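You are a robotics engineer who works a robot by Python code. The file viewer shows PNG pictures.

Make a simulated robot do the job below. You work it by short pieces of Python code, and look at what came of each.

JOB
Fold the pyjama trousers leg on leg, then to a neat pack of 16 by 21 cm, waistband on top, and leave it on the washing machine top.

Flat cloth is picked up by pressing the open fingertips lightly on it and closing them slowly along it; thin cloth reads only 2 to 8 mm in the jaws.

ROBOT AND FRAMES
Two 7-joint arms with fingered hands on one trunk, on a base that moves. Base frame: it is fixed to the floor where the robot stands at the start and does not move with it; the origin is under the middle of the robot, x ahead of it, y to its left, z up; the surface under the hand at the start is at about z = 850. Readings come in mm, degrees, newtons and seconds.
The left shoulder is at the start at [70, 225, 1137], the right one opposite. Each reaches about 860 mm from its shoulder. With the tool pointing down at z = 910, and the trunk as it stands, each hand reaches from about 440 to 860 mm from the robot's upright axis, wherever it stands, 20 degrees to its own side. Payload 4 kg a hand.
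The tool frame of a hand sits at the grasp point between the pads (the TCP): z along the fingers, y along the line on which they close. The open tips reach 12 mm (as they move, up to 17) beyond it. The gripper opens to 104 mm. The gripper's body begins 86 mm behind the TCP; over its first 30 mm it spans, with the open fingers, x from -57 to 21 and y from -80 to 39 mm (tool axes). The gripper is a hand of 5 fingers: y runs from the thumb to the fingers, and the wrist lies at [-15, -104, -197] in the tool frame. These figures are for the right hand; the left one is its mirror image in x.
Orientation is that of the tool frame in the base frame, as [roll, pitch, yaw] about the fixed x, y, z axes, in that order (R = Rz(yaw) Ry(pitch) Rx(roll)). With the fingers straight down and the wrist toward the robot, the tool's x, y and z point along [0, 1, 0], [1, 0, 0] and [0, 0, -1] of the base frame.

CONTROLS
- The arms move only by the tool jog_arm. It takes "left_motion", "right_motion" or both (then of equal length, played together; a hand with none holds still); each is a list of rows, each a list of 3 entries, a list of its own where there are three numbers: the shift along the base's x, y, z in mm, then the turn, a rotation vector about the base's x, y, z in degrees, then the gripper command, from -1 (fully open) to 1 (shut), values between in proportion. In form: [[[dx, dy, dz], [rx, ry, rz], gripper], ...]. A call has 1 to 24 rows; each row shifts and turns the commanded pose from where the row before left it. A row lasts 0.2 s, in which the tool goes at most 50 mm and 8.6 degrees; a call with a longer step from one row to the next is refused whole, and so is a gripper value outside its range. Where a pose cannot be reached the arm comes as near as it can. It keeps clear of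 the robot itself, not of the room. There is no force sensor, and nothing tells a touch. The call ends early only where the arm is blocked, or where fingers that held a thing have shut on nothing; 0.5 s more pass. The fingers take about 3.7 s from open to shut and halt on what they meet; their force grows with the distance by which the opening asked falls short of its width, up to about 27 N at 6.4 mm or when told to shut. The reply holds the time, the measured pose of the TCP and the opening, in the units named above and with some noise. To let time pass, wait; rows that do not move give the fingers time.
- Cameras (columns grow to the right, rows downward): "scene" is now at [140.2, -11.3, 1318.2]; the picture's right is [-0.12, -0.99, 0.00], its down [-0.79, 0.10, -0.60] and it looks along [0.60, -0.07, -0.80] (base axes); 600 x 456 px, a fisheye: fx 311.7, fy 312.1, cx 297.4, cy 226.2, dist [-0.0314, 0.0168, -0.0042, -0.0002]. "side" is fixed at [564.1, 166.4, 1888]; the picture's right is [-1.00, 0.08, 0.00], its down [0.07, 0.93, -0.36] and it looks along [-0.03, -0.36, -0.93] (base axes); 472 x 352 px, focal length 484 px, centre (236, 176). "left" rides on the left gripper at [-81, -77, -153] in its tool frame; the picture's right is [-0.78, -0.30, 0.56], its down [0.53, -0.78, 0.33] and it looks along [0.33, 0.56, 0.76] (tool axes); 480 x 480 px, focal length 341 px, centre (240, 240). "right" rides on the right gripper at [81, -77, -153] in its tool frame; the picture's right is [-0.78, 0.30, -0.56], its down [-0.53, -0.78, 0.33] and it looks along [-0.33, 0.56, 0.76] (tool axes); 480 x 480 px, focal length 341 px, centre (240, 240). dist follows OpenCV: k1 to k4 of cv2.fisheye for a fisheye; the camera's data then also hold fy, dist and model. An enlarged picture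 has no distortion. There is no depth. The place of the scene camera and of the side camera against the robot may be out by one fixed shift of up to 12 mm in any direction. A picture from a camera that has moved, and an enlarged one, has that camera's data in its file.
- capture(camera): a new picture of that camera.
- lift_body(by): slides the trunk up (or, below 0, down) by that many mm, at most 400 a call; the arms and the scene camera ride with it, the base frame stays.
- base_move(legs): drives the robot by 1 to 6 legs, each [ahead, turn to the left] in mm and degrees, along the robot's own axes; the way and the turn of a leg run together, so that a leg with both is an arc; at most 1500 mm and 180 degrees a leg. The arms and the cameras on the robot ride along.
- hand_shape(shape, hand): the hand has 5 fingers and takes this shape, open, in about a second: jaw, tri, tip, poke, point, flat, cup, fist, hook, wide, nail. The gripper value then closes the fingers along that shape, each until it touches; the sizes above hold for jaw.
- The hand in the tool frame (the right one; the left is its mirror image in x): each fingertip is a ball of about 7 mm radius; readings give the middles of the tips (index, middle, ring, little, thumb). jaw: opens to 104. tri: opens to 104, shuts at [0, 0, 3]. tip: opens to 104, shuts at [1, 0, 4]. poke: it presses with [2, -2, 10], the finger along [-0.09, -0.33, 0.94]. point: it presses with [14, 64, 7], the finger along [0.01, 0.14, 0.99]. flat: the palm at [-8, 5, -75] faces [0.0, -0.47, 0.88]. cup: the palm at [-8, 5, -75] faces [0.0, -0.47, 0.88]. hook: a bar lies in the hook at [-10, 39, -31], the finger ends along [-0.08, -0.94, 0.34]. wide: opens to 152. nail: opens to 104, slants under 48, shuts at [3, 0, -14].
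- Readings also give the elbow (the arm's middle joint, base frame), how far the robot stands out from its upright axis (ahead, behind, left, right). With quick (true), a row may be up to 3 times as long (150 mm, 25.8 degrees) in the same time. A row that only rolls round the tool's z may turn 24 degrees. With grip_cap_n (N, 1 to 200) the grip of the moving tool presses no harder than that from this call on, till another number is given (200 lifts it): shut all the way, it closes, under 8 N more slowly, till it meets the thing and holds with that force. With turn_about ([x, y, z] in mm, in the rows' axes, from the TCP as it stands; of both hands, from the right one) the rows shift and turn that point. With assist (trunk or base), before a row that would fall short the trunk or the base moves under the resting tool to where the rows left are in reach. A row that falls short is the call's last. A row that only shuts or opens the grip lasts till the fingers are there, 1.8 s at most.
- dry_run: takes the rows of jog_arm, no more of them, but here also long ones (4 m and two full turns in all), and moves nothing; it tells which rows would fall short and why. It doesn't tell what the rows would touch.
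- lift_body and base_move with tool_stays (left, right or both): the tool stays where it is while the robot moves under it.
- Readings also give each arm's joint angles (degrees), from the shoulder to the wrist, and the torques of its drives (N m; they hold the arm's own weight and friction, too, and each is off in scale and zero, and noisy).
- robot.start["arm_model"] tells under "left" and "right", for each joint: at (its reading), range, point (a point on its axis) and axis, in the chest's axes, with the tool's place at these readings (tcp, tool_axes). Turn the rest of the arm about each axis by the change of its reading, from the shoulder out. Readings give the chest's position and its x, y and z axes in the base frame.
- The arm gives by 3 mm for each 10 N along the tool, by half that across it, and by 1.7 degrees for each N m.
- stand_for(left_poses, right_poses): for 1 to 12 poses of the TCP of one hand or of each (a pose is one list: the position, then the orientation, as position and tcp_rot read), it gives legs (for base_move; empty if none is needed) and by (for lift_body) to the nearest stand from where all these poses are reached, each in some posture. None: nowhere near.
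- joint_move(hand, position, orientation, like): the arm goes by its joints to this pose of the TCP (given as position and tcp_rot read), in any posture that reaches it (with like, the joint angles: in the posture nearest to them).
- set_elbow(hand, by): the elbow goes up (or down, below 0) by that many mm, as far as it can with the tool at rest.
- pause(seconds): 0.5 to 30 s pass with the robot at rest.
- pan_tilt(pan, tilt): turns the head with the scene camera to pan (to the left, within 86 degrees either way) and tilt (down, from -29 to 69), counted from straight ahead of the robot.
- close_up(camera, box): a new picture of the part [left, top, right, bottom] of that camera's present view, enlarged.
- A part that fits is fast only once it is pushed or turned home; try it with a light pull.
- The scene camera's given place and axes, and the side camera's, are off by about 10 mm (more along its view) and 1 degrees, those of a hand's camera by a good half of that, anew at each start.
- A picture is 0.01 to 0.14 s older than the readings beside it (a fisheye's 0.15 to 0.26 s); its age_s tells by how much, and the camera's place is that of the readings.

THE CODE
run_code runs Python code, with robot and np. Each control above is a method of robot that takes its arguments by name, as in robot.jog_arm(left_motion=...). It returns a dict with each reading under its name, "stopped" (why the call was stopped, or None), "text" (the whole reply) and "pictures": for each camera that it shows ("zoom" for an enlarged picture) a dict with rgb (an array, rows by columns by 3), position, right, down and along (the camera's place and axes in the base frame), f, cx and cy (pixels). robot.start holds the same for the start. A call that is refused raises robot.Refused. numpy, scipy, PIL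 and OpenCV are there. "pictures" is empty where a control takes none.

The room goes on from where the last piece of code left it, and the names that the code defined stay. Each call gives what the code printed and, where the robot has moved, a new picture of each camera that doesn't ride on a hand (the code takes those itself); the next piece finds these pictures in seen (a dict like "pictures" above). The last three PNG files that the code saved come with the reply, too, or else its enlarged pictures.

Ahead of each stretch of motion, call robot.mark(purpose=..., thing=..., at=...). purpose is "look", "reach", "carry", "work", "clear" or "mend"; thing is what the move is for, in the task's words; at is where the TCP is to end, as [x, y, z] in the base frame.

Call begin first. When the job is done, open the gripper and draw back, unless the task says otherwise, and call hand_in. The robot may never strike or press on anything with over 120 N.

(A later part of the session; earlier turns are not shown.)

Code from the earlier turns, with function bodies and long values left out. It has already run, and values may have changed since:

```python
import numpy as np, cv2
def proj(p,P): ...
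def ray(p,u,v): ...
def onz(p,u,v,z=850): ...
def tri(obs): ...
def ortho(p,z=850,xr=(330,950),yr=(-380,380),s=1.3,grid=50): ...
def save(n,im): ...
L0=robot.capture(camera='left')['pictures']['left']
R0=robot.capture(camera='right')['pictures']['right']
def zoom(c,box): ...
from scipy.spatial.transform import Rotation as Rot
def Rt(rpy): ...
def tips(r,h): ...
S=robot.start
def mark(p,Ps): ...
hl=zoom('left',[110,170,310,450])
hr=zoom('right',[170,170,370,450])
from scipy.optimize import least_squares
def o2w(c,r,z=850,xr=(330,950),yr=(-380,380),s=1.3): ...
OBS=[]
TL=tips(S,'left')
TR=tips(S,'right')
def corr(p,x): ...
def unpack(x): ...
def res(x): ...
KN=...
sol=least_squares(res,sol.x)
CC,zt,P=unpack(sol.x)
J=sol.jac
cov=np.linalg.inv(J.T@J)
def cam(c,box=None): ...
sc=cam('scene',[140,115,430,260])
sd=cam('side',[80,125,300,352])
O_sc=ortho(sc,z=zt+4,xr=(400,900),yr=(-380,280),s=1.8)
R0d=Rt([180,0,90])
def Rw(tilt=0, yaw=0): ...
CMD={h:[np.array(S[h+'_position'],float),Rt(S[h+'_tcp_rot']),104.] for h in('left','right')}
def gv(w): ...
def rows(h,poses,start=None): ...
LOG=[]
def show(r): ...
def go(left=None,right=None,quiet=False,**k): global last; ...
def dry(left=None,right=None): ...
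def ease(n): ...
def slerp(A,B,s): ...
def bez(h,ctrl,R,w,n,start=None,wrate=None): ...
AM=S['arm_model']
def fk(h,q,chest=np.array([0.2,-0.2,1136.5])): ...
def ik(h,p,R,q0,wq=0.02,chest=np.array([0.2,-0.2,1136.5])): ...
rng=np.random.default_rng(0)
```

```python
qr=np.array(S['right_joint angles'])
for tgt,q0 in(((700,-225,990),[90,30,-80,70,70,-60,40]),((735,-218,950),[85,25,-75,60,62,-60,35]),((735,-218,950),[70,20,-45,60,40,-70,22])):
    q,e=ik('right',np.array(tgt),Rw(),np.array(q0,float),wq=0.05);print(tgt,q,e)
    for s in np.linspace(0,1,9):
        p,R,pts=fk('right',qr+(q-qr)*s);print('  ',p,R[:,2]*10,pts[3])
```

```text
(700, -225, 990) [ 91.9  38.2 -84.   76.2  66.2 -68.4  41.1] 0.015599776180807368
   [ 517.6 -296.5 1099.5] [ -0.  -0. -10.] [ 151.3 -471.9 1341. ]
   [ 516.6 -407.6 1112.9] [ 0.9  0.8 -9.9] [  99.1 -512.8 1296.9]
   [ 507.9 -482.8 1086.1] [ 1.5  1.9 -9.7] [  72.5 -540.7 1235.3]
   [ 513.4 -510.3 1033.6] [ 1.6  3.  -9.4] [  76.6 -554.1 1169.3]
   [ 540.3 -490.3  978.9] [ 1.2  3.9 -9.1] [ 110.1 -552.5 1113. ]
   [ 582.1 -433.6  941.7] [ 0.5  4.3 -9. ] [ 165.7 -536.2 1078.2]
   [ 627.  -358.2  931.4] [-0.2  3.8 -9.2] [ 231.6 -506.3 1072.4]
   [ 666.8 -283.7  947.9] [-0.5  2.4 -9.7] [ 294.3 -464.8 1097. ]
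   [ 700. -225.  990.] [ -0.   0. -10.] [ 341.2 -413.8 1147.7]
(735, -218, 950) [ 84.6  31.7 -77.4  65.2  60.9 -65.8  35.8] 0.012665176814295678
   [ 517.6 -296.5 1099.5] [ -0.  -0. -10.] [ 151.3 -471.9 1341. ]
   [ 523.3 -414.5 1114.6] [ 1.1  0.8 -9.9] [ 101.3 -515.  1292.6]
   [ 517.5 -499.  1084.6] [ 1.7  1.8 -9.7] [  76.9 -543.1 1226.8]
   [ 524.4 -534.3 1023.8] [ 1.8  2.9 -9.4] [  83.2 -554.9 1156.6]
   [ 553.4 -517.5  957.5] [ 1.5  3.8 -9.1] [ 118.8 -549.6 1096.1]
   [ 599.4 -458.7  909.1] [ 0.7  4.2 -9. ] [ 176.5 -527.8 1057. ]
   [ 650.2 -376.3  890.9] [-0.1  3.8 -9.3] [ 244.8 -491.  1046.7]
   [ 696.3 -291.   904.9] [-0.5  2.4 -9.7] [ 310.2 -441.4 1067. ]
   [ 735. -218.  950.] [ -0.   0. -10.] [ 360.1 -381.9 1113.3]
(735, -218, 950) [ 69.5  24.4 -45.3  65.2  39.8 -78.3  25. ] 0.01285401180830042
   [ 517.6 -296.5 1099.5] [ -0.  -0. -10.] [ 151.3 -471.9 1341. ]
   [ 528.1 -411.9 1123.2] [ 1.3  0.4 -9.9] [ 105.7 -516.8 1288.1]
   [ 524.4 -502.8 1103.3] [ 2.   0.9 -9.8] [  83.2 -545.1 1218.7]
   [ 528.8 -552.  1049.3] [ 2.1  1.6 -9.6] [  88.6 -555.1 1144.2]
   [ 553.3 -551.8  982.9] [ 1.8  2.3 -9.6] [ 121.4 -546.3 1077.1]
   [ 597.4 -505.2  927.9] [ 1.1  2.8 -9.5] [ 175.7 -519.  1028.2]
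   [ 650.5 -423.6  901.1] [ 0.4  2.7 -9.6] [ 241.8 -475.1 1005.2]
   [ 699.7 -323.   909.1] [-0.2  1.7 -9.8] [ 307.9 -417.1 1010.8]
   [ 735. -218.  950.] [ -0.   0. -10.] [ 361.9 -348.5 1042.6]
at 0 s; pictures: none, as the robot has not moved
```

```python
tgt=np.array([680,-232,1020.])
q,e=ik('right',tgt,Rw(),np.array([92,38,-80,78,64,-68,40.]),wq=0.05)
robot.mark(purpose='reach',thing='pyjama trousers, far leg (hip and cuff)',at=[765,-212,882])
r=robot.joint_move(hand='right',position=list(tgt),orientation=[180,0,90],like=list(map(float,q)))
CMD['right']=[tgt.copy(),Rw(),104.];show(r)
dry(left=[((767,165,885),Rw(),41),((767,165,860),Rw(),41),((645,165,955),Rw(10),0),((535,165,875),Rw(30),0),((470,165,900),Rw(30),40)],
    right=[((765,-212,885),Rw(),41),((765,-212,860),Rw(),41),((645,-212,955),Rw(10),0),((545,-212,875),Rw(30),0),((470,-212,900),Rw(30),40)])
```

```text
t 4.2 stopped None
left [564.7, 172.1, 1153.0] [180.0, 0.1, 90.0] w 103.8 cmd [ 564.4  172.1 1153.7] 
  tips [[-5.9, 58.0, 2.9], [10.6, 58.9, 3.5], [28.1, 59.3, 0.3], [42.4, 57.0, -18.9], [-0.6, -59.1, 1.4]] 
  tq [16.96, 0.13, 7.2, -1.57, -0.71, 0.14, 0.06] q [103.7, 41.2, -70.5, 99.6, 73.5, -96.3, 54.7]
right [680.3, -232.2, 1019.2] [-179.8, -0.1, 89.9] w 103.8 cmd [ 680. -232. 1020.] 
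  tips [[5.3, 57.4, 3.4], [-11.3, 59.0, 4.2], [-28.1, 59.3, 0.8], [-43.0, 57.4, -19.1], [-0.2, -59.0, 1.9]] 
  tq [17.62, -0.48, 8.92, 1.27, -0.27, 0.62, 0.08] q [90.7, 41.0, -77.7, 81.2, 64.8, -74.2, 40.9]
every row is in reach
left fingertips at the last pose, as now bent (base frame): [[522.0, 159.0, 927.0], [523.0, 176.0, 926.0], [522.0, 193.0, 930.0], [510.0, 208.0, 945.0], [420.0, 165.0, 869.0]]
right fingertips at the last pose, as now bent (base frame): [[522.0, -206.0, 926.0], [523.0, -223.0, 926.0], [521.0, -240.0, 930.0], [510.0, -255.0, 945.0], [420.0, -212.0, 869.0]]
at 4 s; pictures: scene, side
```

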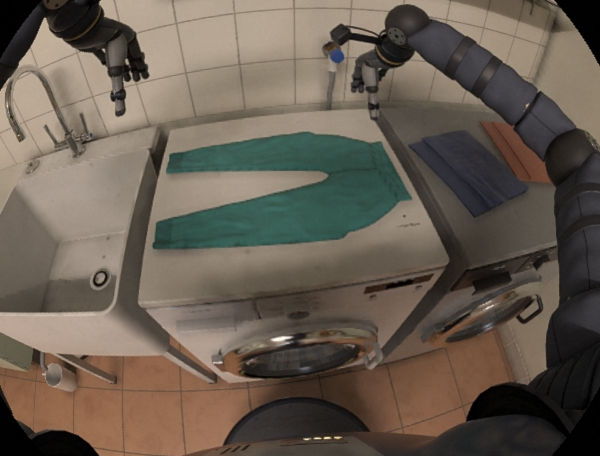

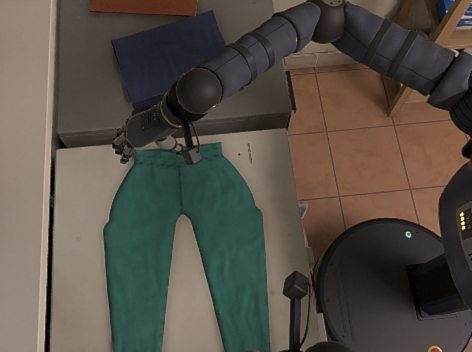

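```python
R1=cam('right')
robot.mark(purpose='reach',thing='pyjama trousers, far leg (hip and cuff)',at=[762,-212,882])
r=go(left=bez('left',[(750,166,1040),(764,165,882)],Rw(),41,14),right=bez('right',[(755,-214,970),(762,-212,882)],Rw(),41,14))
L2=cam('left');R2=cam('right')
def mk(p,Ps,col=(255,0,0),im=None):
    im=p['rgb'].copy() if im is None else im
    for u,v in proj(p,np.atleast_2d(Ps)): cv2.circle(im,(int(u),int(v)),2,col,-1)
    return im
def drop(T,z): T=T.copy();T[:,2]=z;return T
def hands(n='h.png',z=None):
    global HL,HR
    HL=cam('left');HR=cam('right');ims=[]
    for p,h in((HL,'left'),(HR,'right')):
        im=p['rgb'].copy()
        if z: im=mk(p,drop(tips(last,h),z)[[0,1,2,4]],im=im)
        ims.append(im)
    save(n,cv2.resize(np.hstack(ims),None,fx=1.5,fy=1.5,interpolation=cv2.INTER_CUBIC))
hands(z=853)
```

```text
t 7.4 stopped None
left [763.6, 164.7, 881.4] [180.0, 0.0, 90.0] w 39.7 cmd [764. 165. 882.] 
  tips [[-6.5, 27.1, 3.6], [11.7, 27.3, 3.7], [27.4, 28.0, 0.0], [42.5, 29.9, -12.4], [0.3, -29.7, 3.6]] 
  tq [21.68, 2.31, 6.01, 1.75, -0.59, 0.41, 0.12] q [80.0, 20.2, -80.6, 51.5, 57.8, -57.5, 37.1]
right [762.6, -211.7, 882.2] [-179.9, -0.2, 89.9] w 39.7 cmd [ 762. -212.  882.] 
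  tips [[6.0, 27.3, 4.4], [-10.4, 28.6, 2.8], [-26.1, 27.7, 0.3], [-43.0, 31.6, -11.5], [-0.4, -28.6, 3.2]] 
  tq [20.54, -0.29, 6.77, 2.37, -0.26, 0.58, 0.08] q [79.3, 25.2, -79.0, 52.6, 59.8, -56.7, 32.4]
at 7 s; pictures: scene, side, h.png
```

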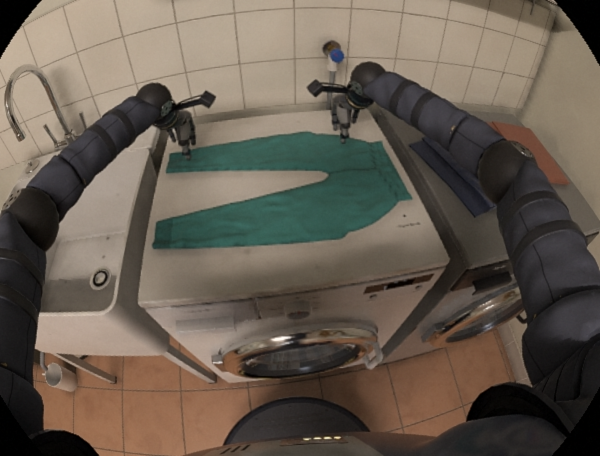

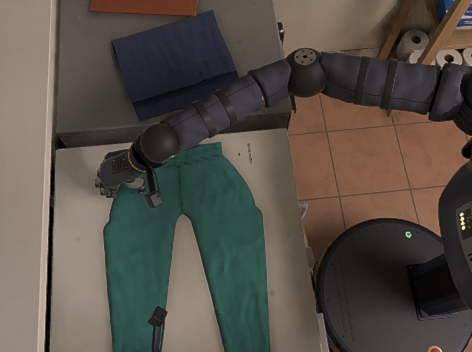

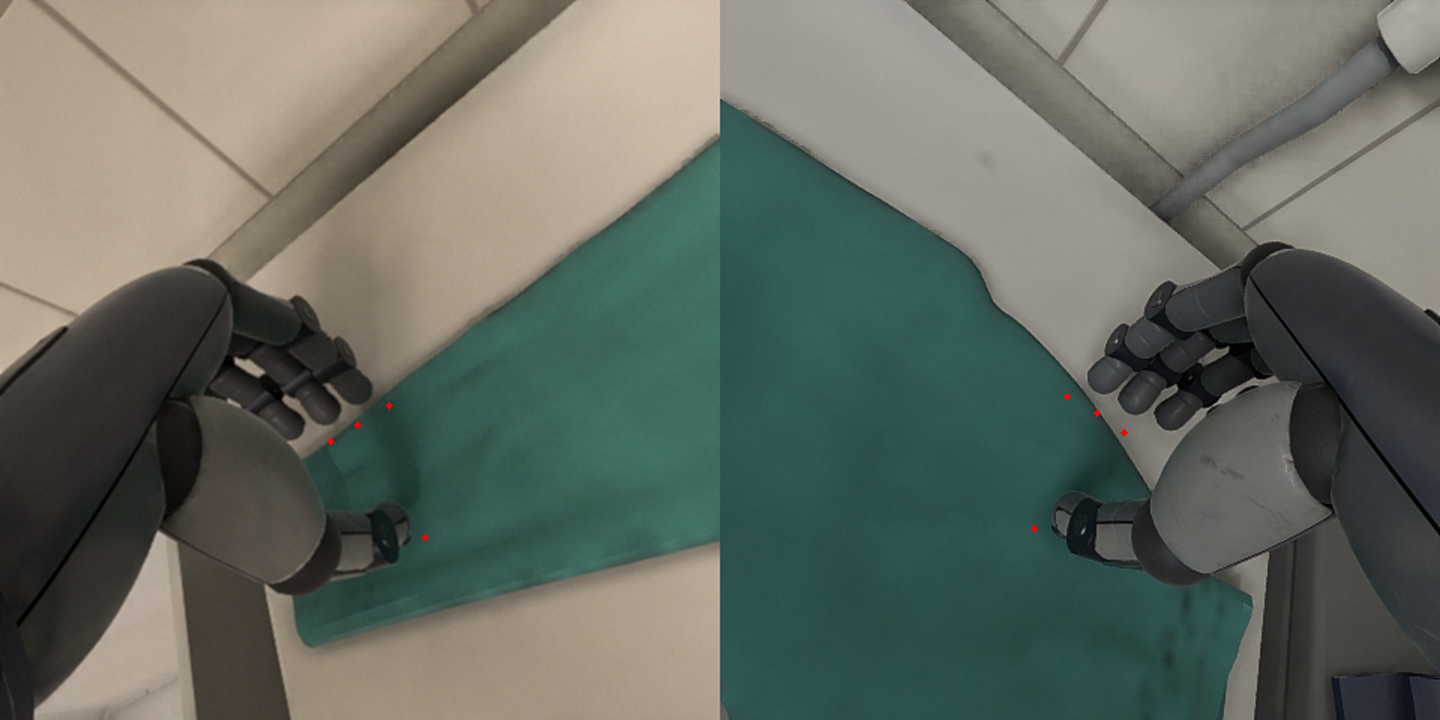

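```python
def blob(p,X,rad=7):
    u,v=proj(p,X);g=cv2.GaussianBlur(p['rgb'].astype(float).mean(2),(0,0),1.2);u0,v0=int(round(u)),int(round(v))
    if not(rad<u0<g.shape[1]-rad and rad<v0<g.shape[0]-rad): return None
    w=g[v0-rad:v0+rad+1,u0-rad:u0+rad+1];d=np.median(w)-w;d=np.clip(d-0.5*d.max(),0,None)
    Y,Xx=np.mgrid[-rad:rad+1,-rad:rad+1];return (p,u0+(d*Xx).sum()/d.sum(),v0+(d*Y).sum()/d.sum())
R0c=corr(R0,CC['right']);L0c=corr(L0,CC['left'])
o=[blob(p,P['A'],8) for p in(R0c,R1,R2,L0c)];print([x and x[1:] for x in o]);print(tri([x for x in o if x]));print(tri([x for x in o[:3] if x]))
save('a.png',np.hstack([mk(R1,[P[k] for k in P]),mk(R2,[P[k] for k in P]),mk(L2,[P[k] for k in P])]))
```

```text
[(np.float64(134.63151590370728), np.float64(67.90708675454522)), (np.float64(140.9940445212092), np.float64(128.8696288073536)), (np.float64(177.16669666173328), np.float64(106.99528333623236)), (np.float64(446.86978393830816), np.float64(61.904071366177625))]
(array([ 881.6, -121.9,  843.4]), [np.float64(1.774512806375366), np.float64(0.6922624805171557), np.float64(2.23996615047529), np.float64(1.3813398128854768)])
(array([ 872. , -123.3,  853.4]), [np.float64(1.6421321004131062), np.float64(1.028208097268161), np.float64(0.9013040949582498)])
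at 7 s; pictures: a.png
```

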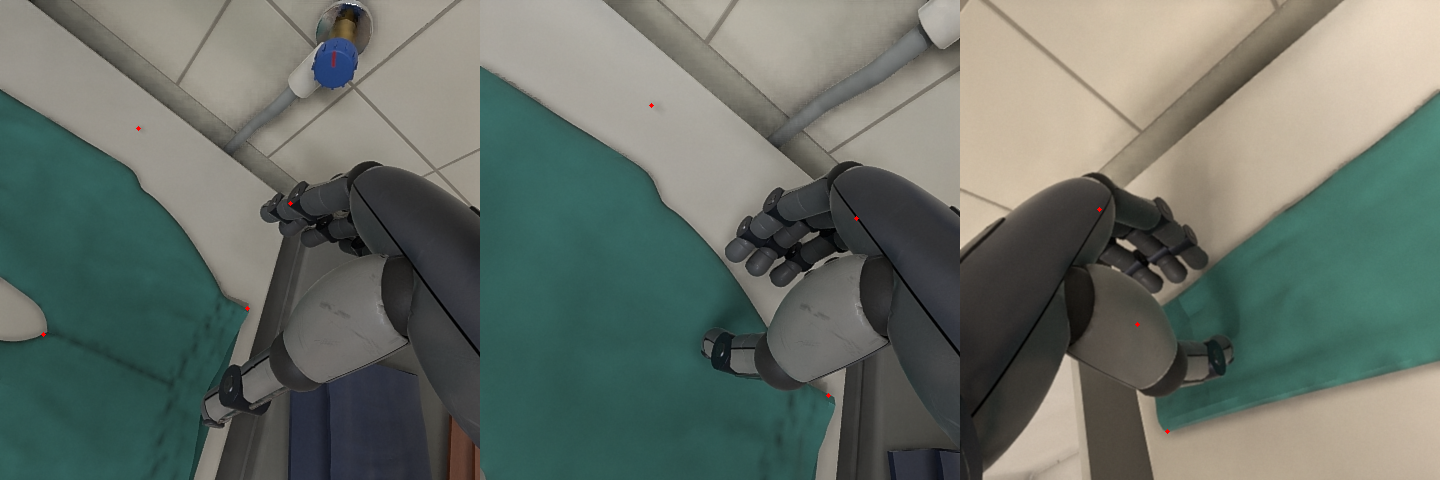

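```python
def uncorr(p,x):
    q=dict(p);B2=np.stack([p['right'],p['down'],p['along']],1);B=B2@Rot.from_rotvec(np.radians(x[3:6])).as_matrix().T
    q['position']=p['position']-B@x[:3];q['right'],q['down'],q['along']=B.T;return q
r1=uncorr(R1,CC['right']);r2=uncorr(R2,CC['right']);l2=uncorr(L2,CC['left'])
OBS+=[('right',r1,'A',np.array([141,128.9]),0.8),('right',r2,'A',np.array([177.2,107]),0.8),('right',r1,'cr',np.array([46,333]),1.5),('right',r1,'wf',np.array([249,309]),1.5),('right',r2,'wf',np.array([355,400]),1.5),('left',l2,'fi',np.array([205,432]),3)]
sol=least_squares(res,sol.x);CC,zt,P=unpack(sol.x)
print(CC,zt,sol.cost);print(P);J=sol.jac;print('sd z',np.sqrt(np.linalg.inv(J.T@J)[24,24]))
print(last['chest position'],last['chest axes'],last['robot x, y, heading'])
```

```text
{'scene': array([ 4.6, -2.6, -2.1,  1. ,  0.5,  1.1]), 'side': array([ 5.8, -7.3, -4.7, -0.1,  0.5,  0.7]), 'left': array([-2.2,  1.6, -2.8,  0.7,  0.2,  0.1]), 'right': array([-6.7,  2.6,  2.1, -0.4, -0. ,  0.1])} 849.0585513702268 18.862621709078645
{'dot': array([ 505.8, -291.5,  849.1]), 'A': array([ 877.7, -123.7,  849. ]), 'B': array([465.6,  34.9, 849.1]), 'C': array([413.3, -88.7, 849.1]), 'cr': array([ 645.1, -158.4,  851.6]), 'wn': array([ 544.8, -326.2,  853.2]), 'wf': array([ 748.6, -322. ,  859.8]), 'fo': array([789. , 229.4, 856.6]), 'fi': array([716.8, 227.3, 854.3]), 'ni': array([561.4, 225.2, 855.2]), 'no': array([494. , 224.7, 853.3]), 'FL': array([928.6, 253.2, 846.1]), 'FR': array([ 934.5, -344.5,  846.1])}
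sd z 1.8250367220969625
[0.2, -0.2, 1141.5] [[1.0, 0.0, -0.0002], [0.0, 1.0, 0.0001], [0.0002, -0.0001, 1.0]] [1.3, -0.6, -0.3]
at 7 s; pictures: none, as the robot has not moved
```

```python
def force(r,r0,h):
    q=np.array(r[h+'_joint angles']);p0=fk(h,q)[0];Jm=np.array([(fk(h,q+np.eye(7)[i]*0.1)[0]-p0)/np.radians(0.1)/1000 for i in range(7)])
    d=np.array(r[h+'_joint torques'])-np.array(r0[h+'_joint torques']);return -np.linalg.lstsq(Jm,d,rcond=None)[0]
rh=last
r=go(left=bez('left',[(763,165,862)],Rw(),41,4),right=bez('right',[(761,-212,862)],Rw(),41,4))
print(force(r,rh,'left'),force(r,rh,'right'))
def hz(n='h.png',b=(130,200,350,420)):
    global HL,HR
    HL=cam('left',b);HR=cam('right',(480-b[2],b[1],480-b[0],b[3]))
    save(n,cv2.resize(np.hstack([HL['rgb'],HR['rgb']]),None,fx=1.5,fy=1.5,interpolation=cv2.INTER_CUBIC))
hz()
```

```text
t 8.7 stopped None
left [762.7, 165.2, 863.3] [179.9, 0.1, 90.0] w 40.0 cmd [763. 165. 862.] 
  tips [[-6.5, 27.1, 3.6], [11.7, 27.3, 3.7], [27.4, 28.0, 0.0], [42.5, 29.9, -12.4], [0.3, -29.7, 3.6]] 
  tq [20.41, 2.06, 5.33, 1.26, -0.36, 0.14, 0.15] q [78.2, 19.9, -80.8, 50.6, 56.8, -55.7, 37.4]
right [761.5, -211.6, 864.0] [180.0, -0.2, 90.0] w 40.0 cmd [ 761. -212.  862.] 
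  tips [[6.0, 27.3, 4.4], [-11.1, 26.9, 3.8], [-26.1, 27.7, 0.3], [-43.0, 31.6, -11.5], [-0.4, -28.9, 2.7]] 
  tq [18.08, 0.27, 5.79, 2.3, -0.13, 0.33, 0.14] q [78.2, 25.0, -80.7, 51.8, 60.0, -54.2, 33.0]
[-0.7  0.2  2.3] [1.  0.5 3. ]
at 9 s; pictures: scene, side, h.png
```

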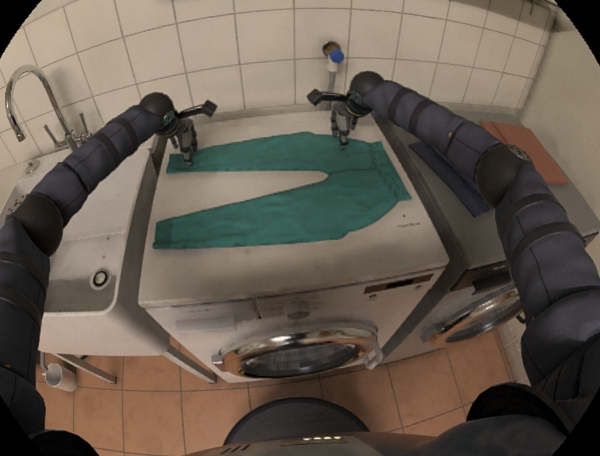

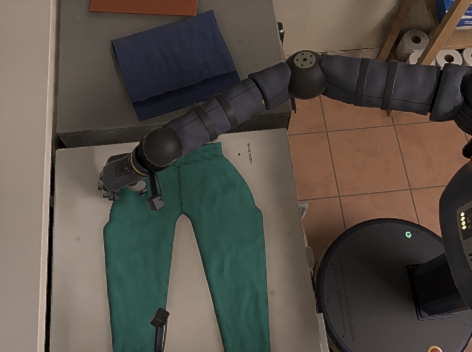

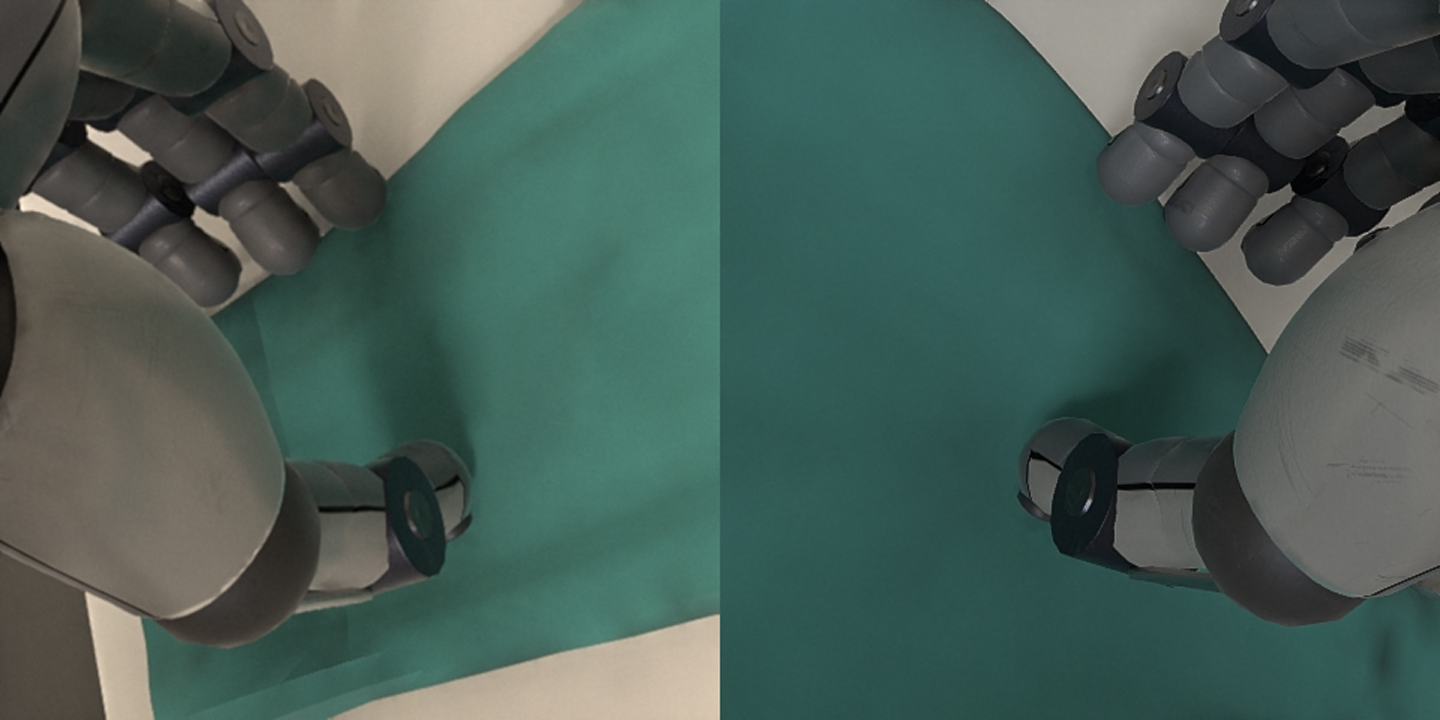

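```python
def closing(h,ws,dirv,dz=0,frac=0.5):
    p0,R,w0=CMD[h];out=[]
    for i,w in enumerate(ws):
        out.append((p0+np.array(dirv)*(w0-max(w,3))*frac+np.array([0,0,dz*min(1,(i+1)/2)]),R,w))
    return out
ws=[36.5,32,27.5,23]
r=go(left=closing('left',ws,(-1,0,0),-1),right=closing('right',ws,(-1,0,0),-0.5))
print(force(r,rh,'left'),force(r,rh,'right'));hz()
```

```text
t 10.0 stopped None
left [753.7, 165.6, 861.9] [179.9, 0.1, 90.1] w 14.3 cmd [754. 165. 861.] 
  tips [[-6.3, 11.0, 3.9], [11.0, 11.8, 1.6], [27.4, 10.7, -1.5], [43.0, 12.6, -11.8], [-1.6, -3.5, -0.8]] 
  tq [19.95, 1.89, 5.48, 1.16, -0.41, 0.01, 0.06] q [77.8, 21.9, -81.0, 54.8, 55.6, -56.6, 39.8]
right [752.3, -211.8, 862.7] [180.0, -0.2, 89.9] w 14.3 cmd [ 752.  -212.   861.5] 
  tips [[6.0, 10.4, 3.1], [-11.0, 12.8, 2.9], [-27.2, 11.1, -0.3], [-43.2, 12.9, -12.0], [1.7, -3.4, -1.6]] 
  tq [17.97, 0.69, 5.94, 1.9, -0.24, 0.05, 0.05] q [77.7, 27.0, -80.9, 56.0, 58.7, -55.0, 35.5]
[-1.   0.4  2.9] [1.3 1.2 2.9]
at 10 s; pictures: scene, side, h.png
```

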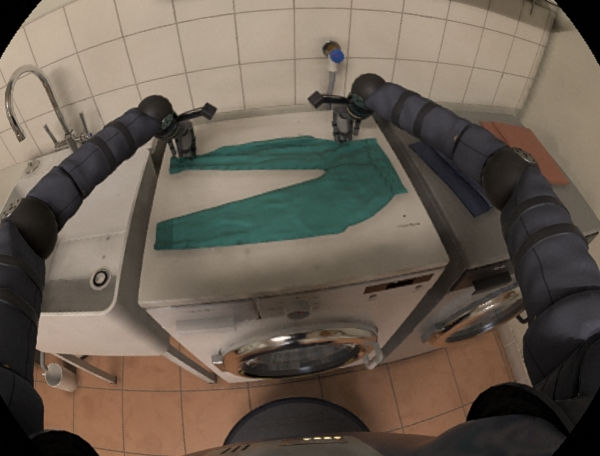

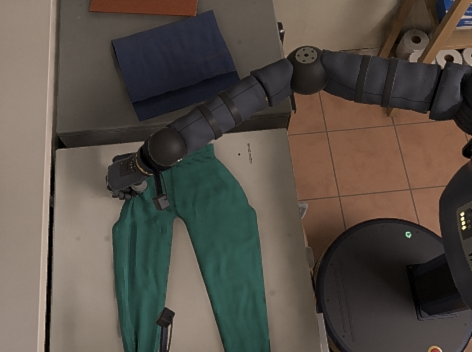

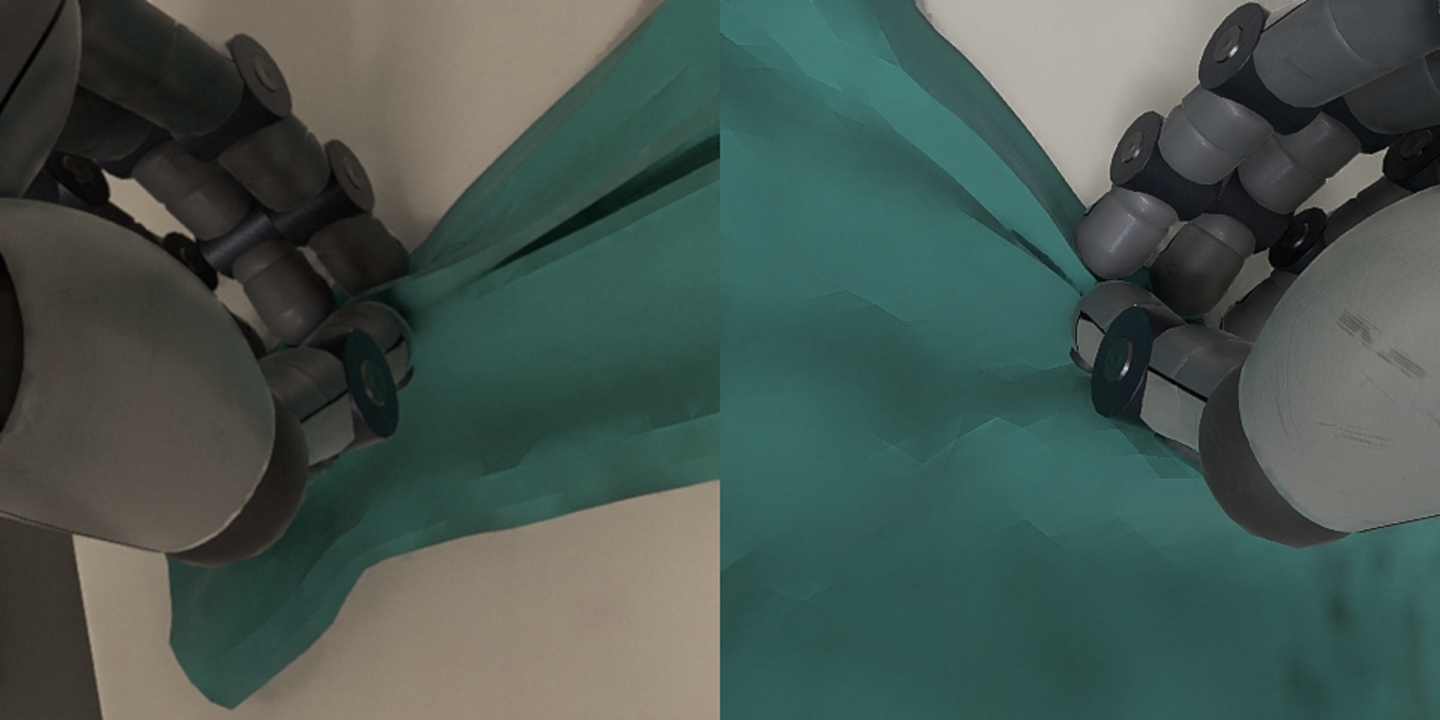

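```python
def look(z=854,xr=(400,900),yr=(-380,280),s=1.8,scbox=(140,100,430,260),sdbox=(80,125,300,352)):
    global sc,sd
    sc=cam('scene',scbox); sd=cam('side',sdbox)
    save('o1.png',ortho(sc,z=z,xr=xr,yr=yr,s=s)); save('o2.png',ortho(sd,z=z,xr=xr,yr=yr,s=s))
look();hands()
print(last['text'])
```

```text
time_s: 10.0
left_position: [753.7, 165.6, 861.9]
left_tcp_rot: [179.9, 0.1, 90.1]
left_width: 14.3
left_shape: jaw
left_fingertips: [[-6.3, 11.0, 3.9], [11.0, 11.8, 1.6], [27.4, 10.7, -1.5], [43.0, 12.6, -11.8], [-1.6, -3.5, -0.8]]
left_joint angles: [77.8, 21.9, -81.0, 54.8, 55.6, -56.6, 39.8]
left_joint torques: [19.95, 1.89, 5.48, 1.16, -0.41, 0.01, 0.06]
left_elbow: [377.0, 330.0, 1079.0]
right_position: [752.3, -211.8, 862.7]
right_tcp_rot: [180.0, -0.2, 89.9]
right_width: 14.3
right_shape: jaw
right_fingertips: [[6.0, 10.4, 3.1], [-11.0, 12.8, 2.9], [-27.2, 11.1, -0.3], [-43.2, 12.9, -12.0], [1.7, -3.4, -1.6]]
right_joint angles: [77.7, 27.0, -80.9, 56.0, 58.7, -55.0, 35.5]
right_joint torques: [17.97, 0.69, 5.94, 1.9, -0.24, 0.05, 0.05]
right_elbow: [367.0, -357.1, 1081.0]
left joints allow a turn about the tool's z of: [50.0, -60.0]
right joints allow a turn about the tool's z of: [60.0, -50.0]
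trunk travel left (down, up): [-637.0, 303.0]
robot x, y, heading: [1.3, -0.6, -0.3]
stands out: [810.0, 270.0, 400.0, 430.0]
chest position: [-0.1, 0.0, 1142.2]
chest axes: [[1.0, 0.0, 0.0002], [0.0, 1.0, -0.0001], [-0.0002, 0.0001, 1.0]]
head pan, tilt: [-7.0, 52.9]
at 11 s; pictures: o1.png, o2.png, h.png
```

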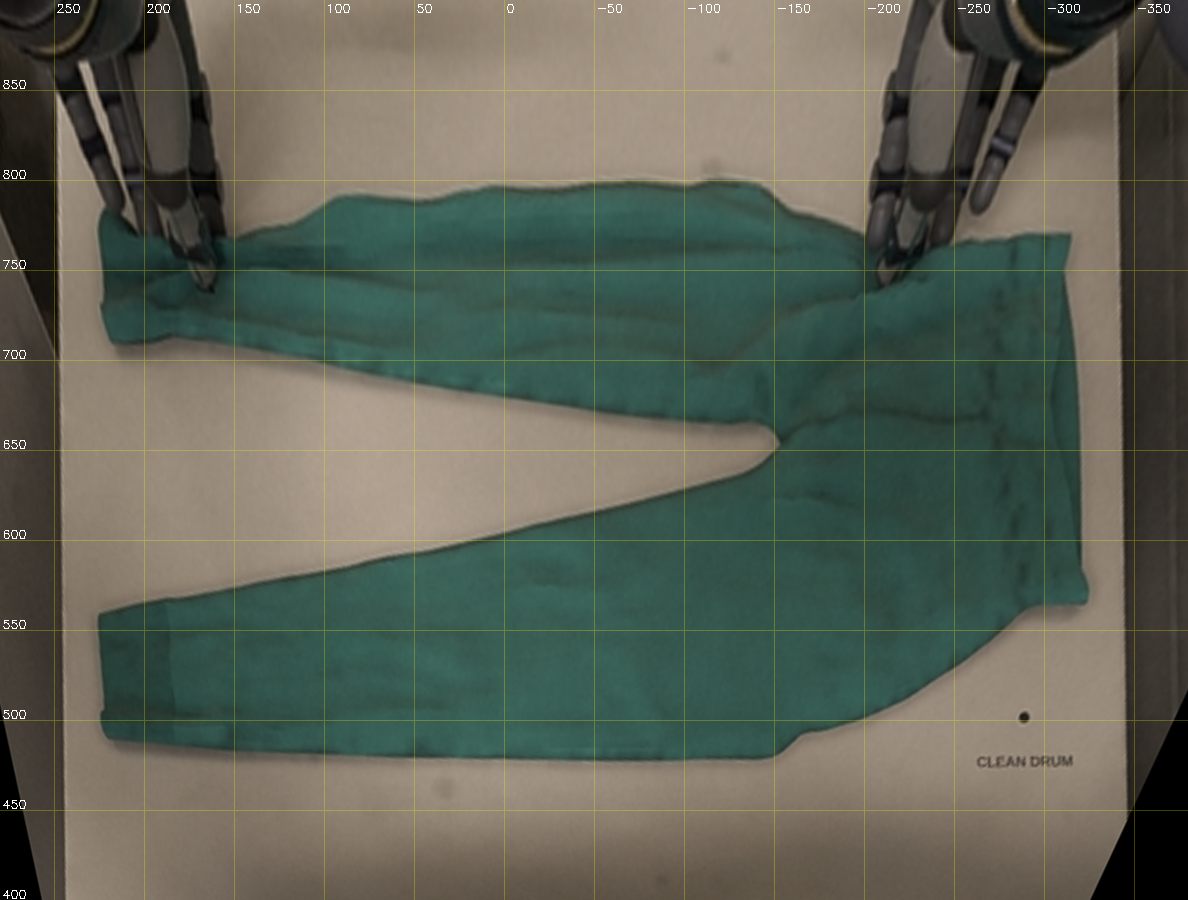

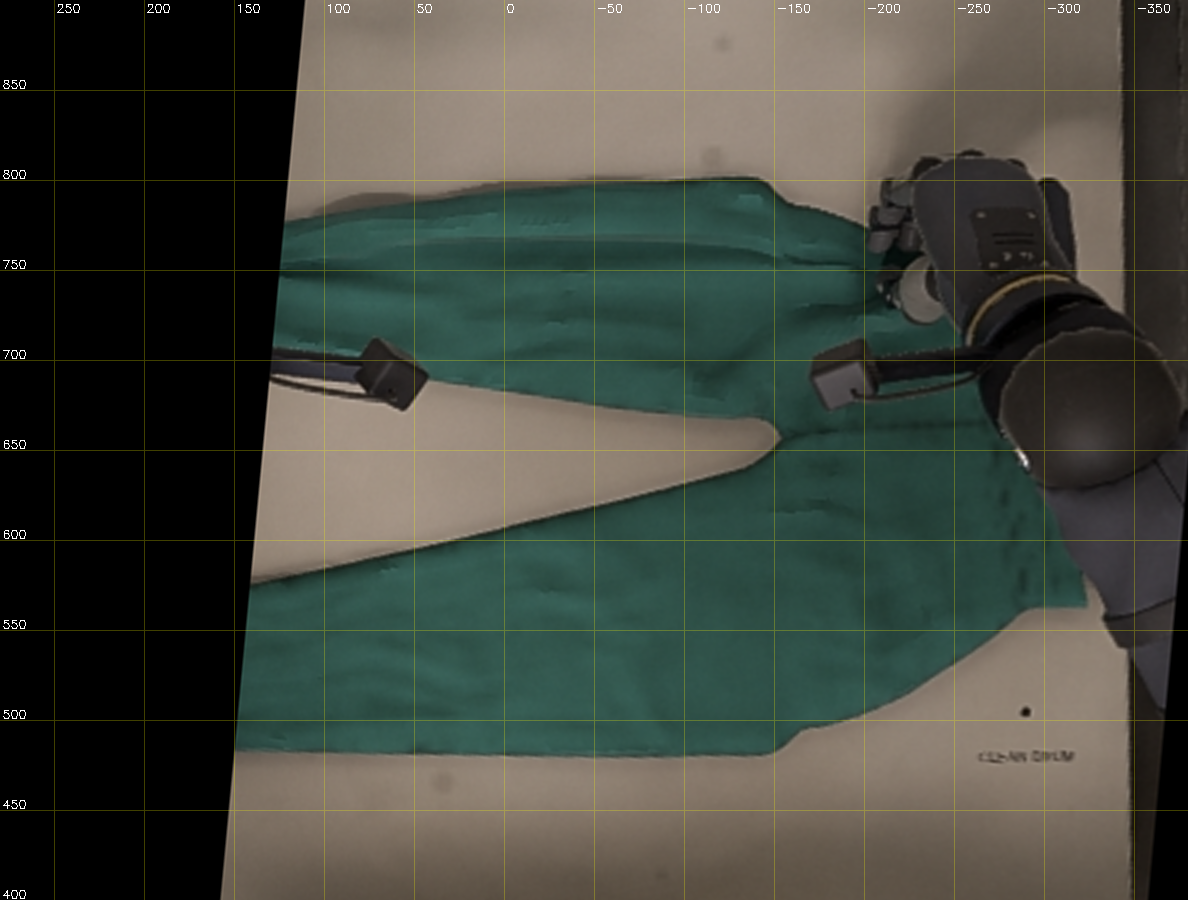

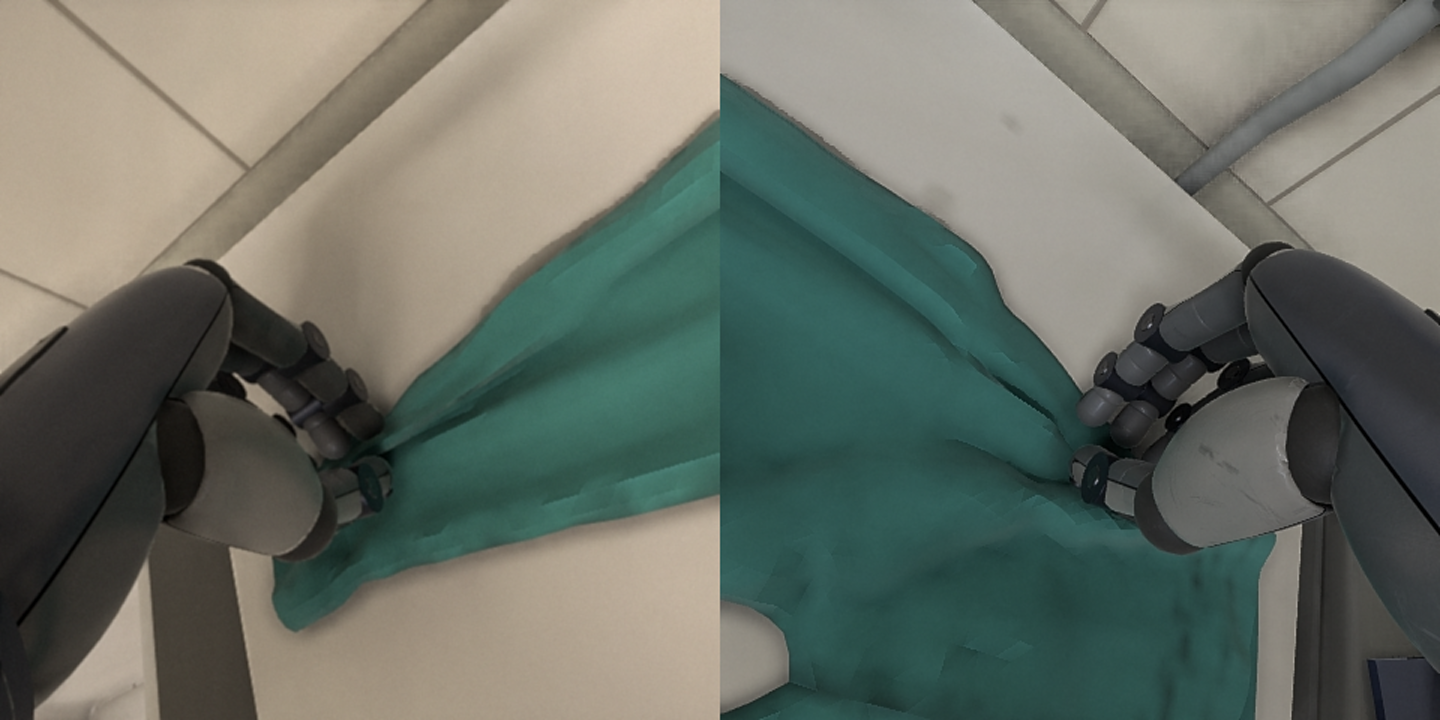

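```python
ws=[18,13,8,3,0,0,0]
r=go(left=closing('left',ws,(-1,0,0),0,0.3),right=closing('right',ws,(-1,0,0),0,0.3))
print(force(r,rh,'left'),force(r,rh,'right'));hz()
```

```text
t 13.1 stopped None
left [747.5, 164.8, 862.4] [179.9, 0.0, 90.0] w 2.8 cmd [748. 165. 861.] 
  tips [[-8.4, 5.7, 3.4], [11.2, 8.4, 3.0], [26.2, 3.7, 1.0], [43.1, 4.9, -12.1], [2.2, 0.5, -0.6]] 
  tq [19.8, 2.34, 5.13, 0.91, -0.54, -0.06, 0.07] q [77.6, 23.0, -81.1, 57.3, 54.9, -57.3, 41.2]
right [746.3, -212.3, 863.0] [180.0, -0.2, 89.9] w 2.5 cmd [ 746.  -212.   861.5] 
  tips [[7.6, 7.8, 3.5], [-10.7, 4.7, 1.9], [-26.2, 3.9, 0.7], [-41.7, 6.3, -11.6], [0.2, 4.1, -2.1]] 
  tq [17.95, 0.06, 6.28, 1.82, -0.11, 0.27, 0.03] q [77.5, 28.2, -80.9, 58.4, 58.0, -55.6, 36.9]
[-1.2 -0.2  3.4] [-0.5  0.3  3.6]
at 13 s; pictures: scene, side, h.png
```

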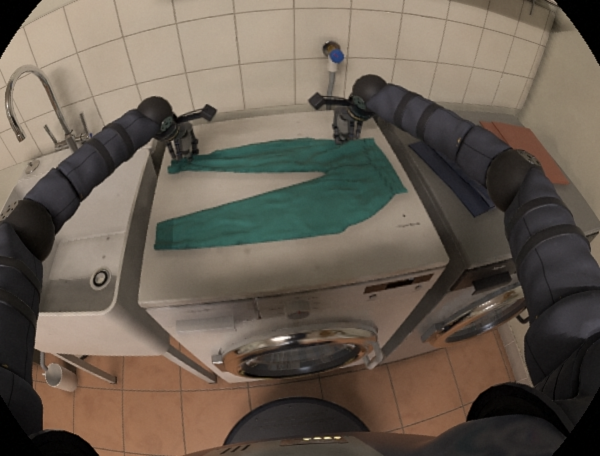

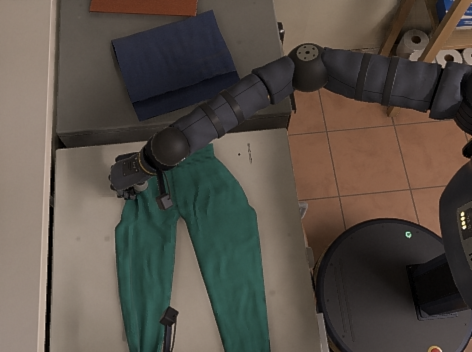

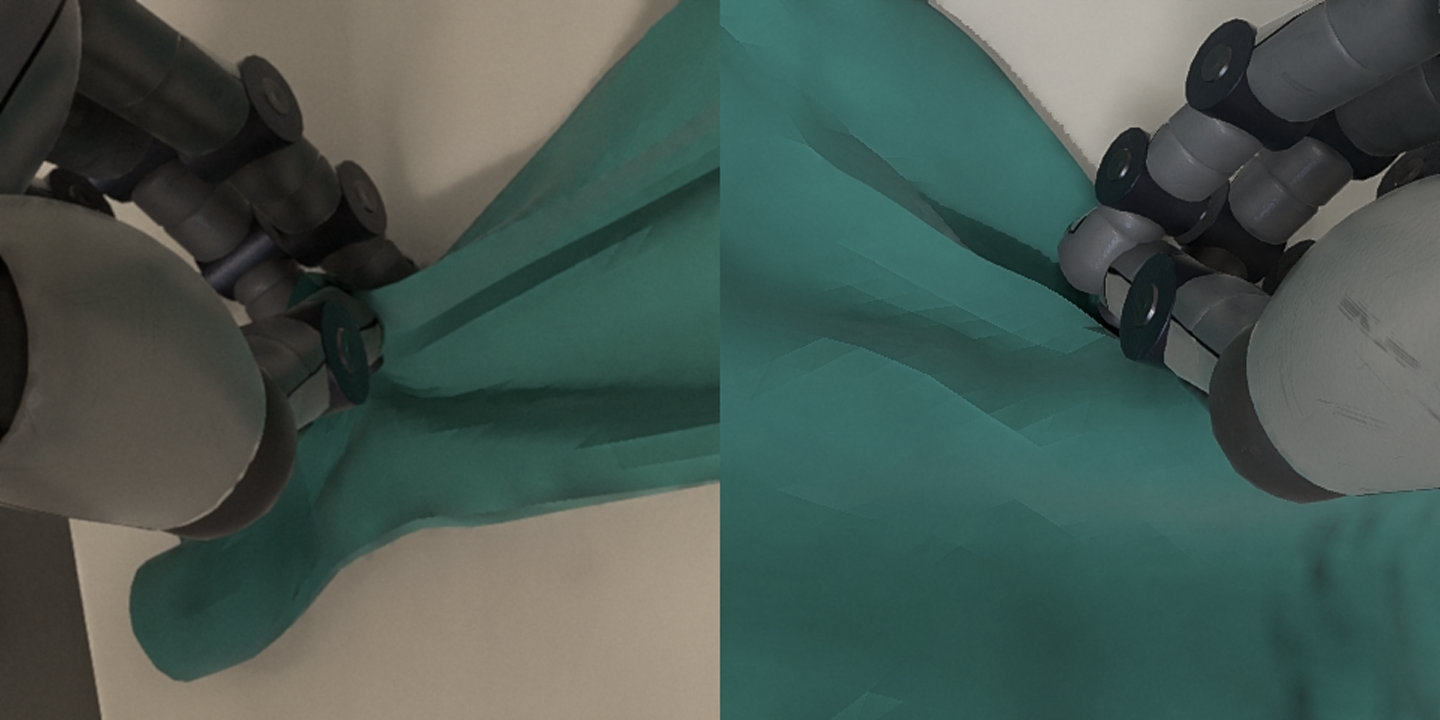

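```python
robot.mark(purpose='work',thing='pyjama trousers: fold far leg onto near leg',at=[545,-215,875])
r=go(left=bez('left',[(746,166,895),(712,167,930)],Rw(4),0,7),right=bez('right',[(746,-212,895),(714,-213,930)],Rw(4),0,7))
hands()
sc=cam('scene',(140,80,430,260));save('s.png',sc['rgb'])
sd=cam('side',(80,125,300,352));save('d.png',cv2.resize(sd['rgb'],None,fx=2,fy=2))
```

```text
t 14.9 stopped stopped in row 5 (right hand): the held thing left the tool; the commanded pose is now the measured one
left [726.0, 166.6, 913.1] [176.9, -0.3, 90.1] w 1.9 cmd [712. 167. 930.] 
  tips [[-4.3, 6.5, 3.9], [10.3, 10.3, 3.9], [27.3, 3.1, 1.0], [42.6, 3.4, -12.0], [3.2, 1.0, -0.6]] 
  tq [20.74, 1.97, 7.29, 1.23, -0.69, 0.33, 0.13] q [81.2, 29.5, -81.4, 71.4, 52.5, -62.6, 48.0]
right [727.7, -212.6, 913.4] [176.9, -0.2, 89.8] w 0.0 cmd [ 714. -213.  930.] 
  tips [[6.4, 4.2, 4.1], [-12.1, 1.9, 4.7], [-26.2, 3.9, 0.7], [-42.9, 5.4, -12.1], [-2.2, 0.5, 1.9]] 
  tq [18.64, -0.31, 8.2, 1.92, -0.28, 0.59, 0.06] q [81.1, 34.5, -81.2, 71.5, 55.6, -59.8, 43.6]
at 16 s; pictures: scene, side, h.png, s.png, d.png
```

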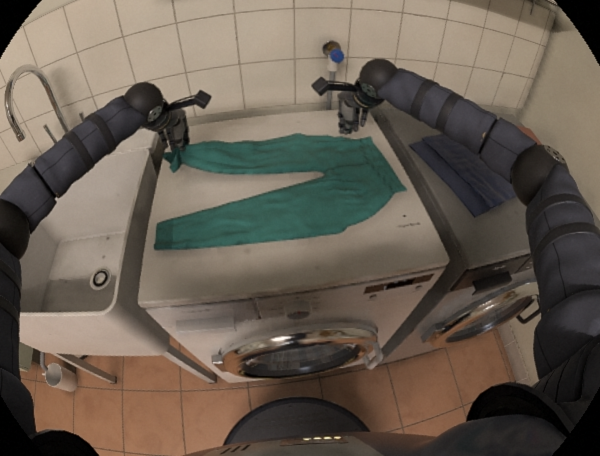

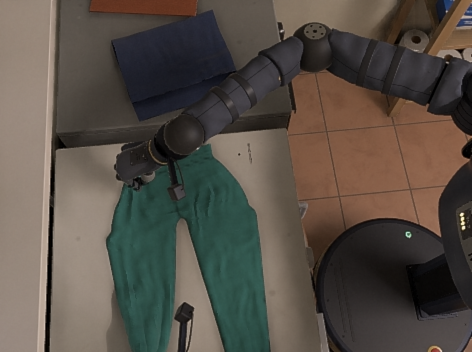

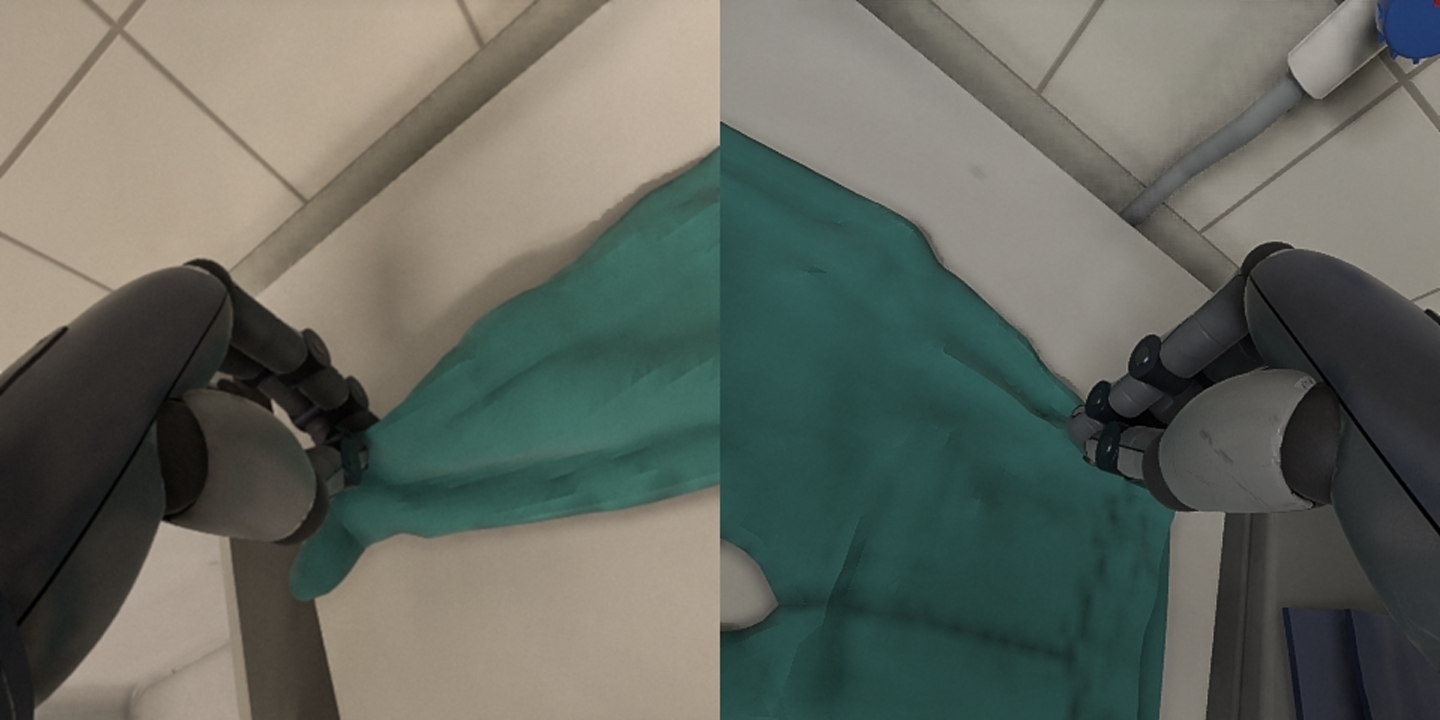

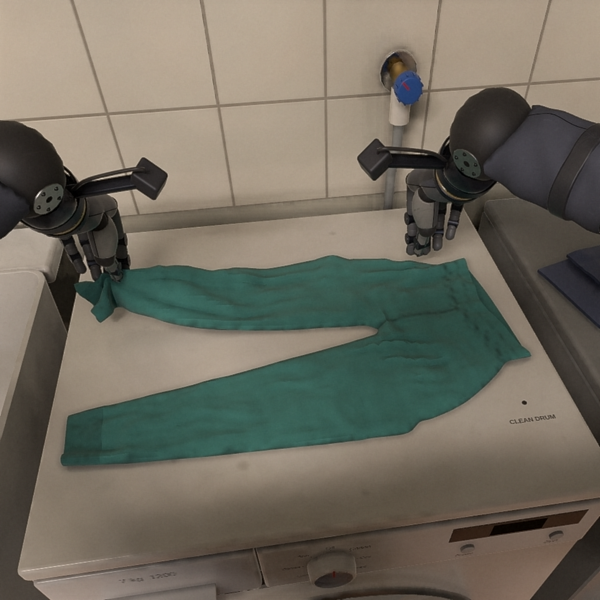

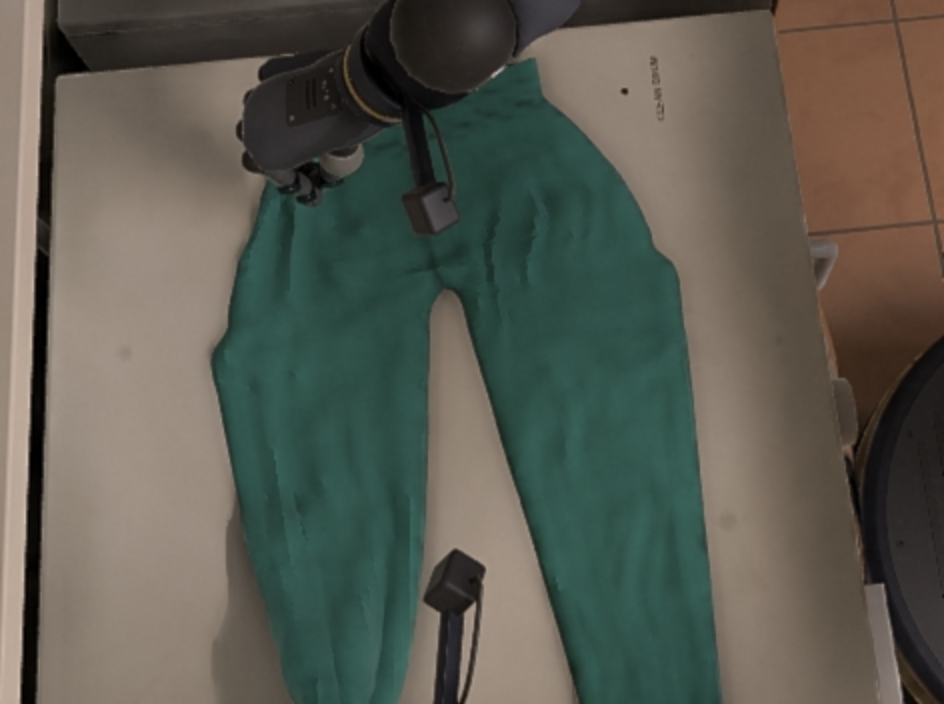

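```python
def sync(r=None):
    r=r or last
    for h in('left','right'): CMD[h]=[np.array(r[h+'_position'],float),Rt(r[h+'_tcp_rot']),CMD[h][2]]
sync();print(last['text'][:300])
a=cam('scene',(150,125,215,190));b=cam('scene',(300,115,410,215));save('a.png',np.hstack([a['rgb'],b['rgb']]))
look()
```

```text
time_s: 14.9
left_position: [726.0, 166.6, 913.1]
left_tcp_rot: [176.9, -0.3, 90.1]
left_width: 1.9
left_shape: jaw
left_fingertips: [[-4.3, 6.5, 3.9], [10.3, 10.3, 3.9], [27.3, 3.1, 1.0], [42.6, 3.4, -12.0], [3.2, 1.0, -0.6]]
left_joint angles: [81.2, 29.5, -81.4, 71.4, 52.5, -62.6, 48.0]
left_join
at 19 s; pictures: a.png, o1.png, o2.png
```

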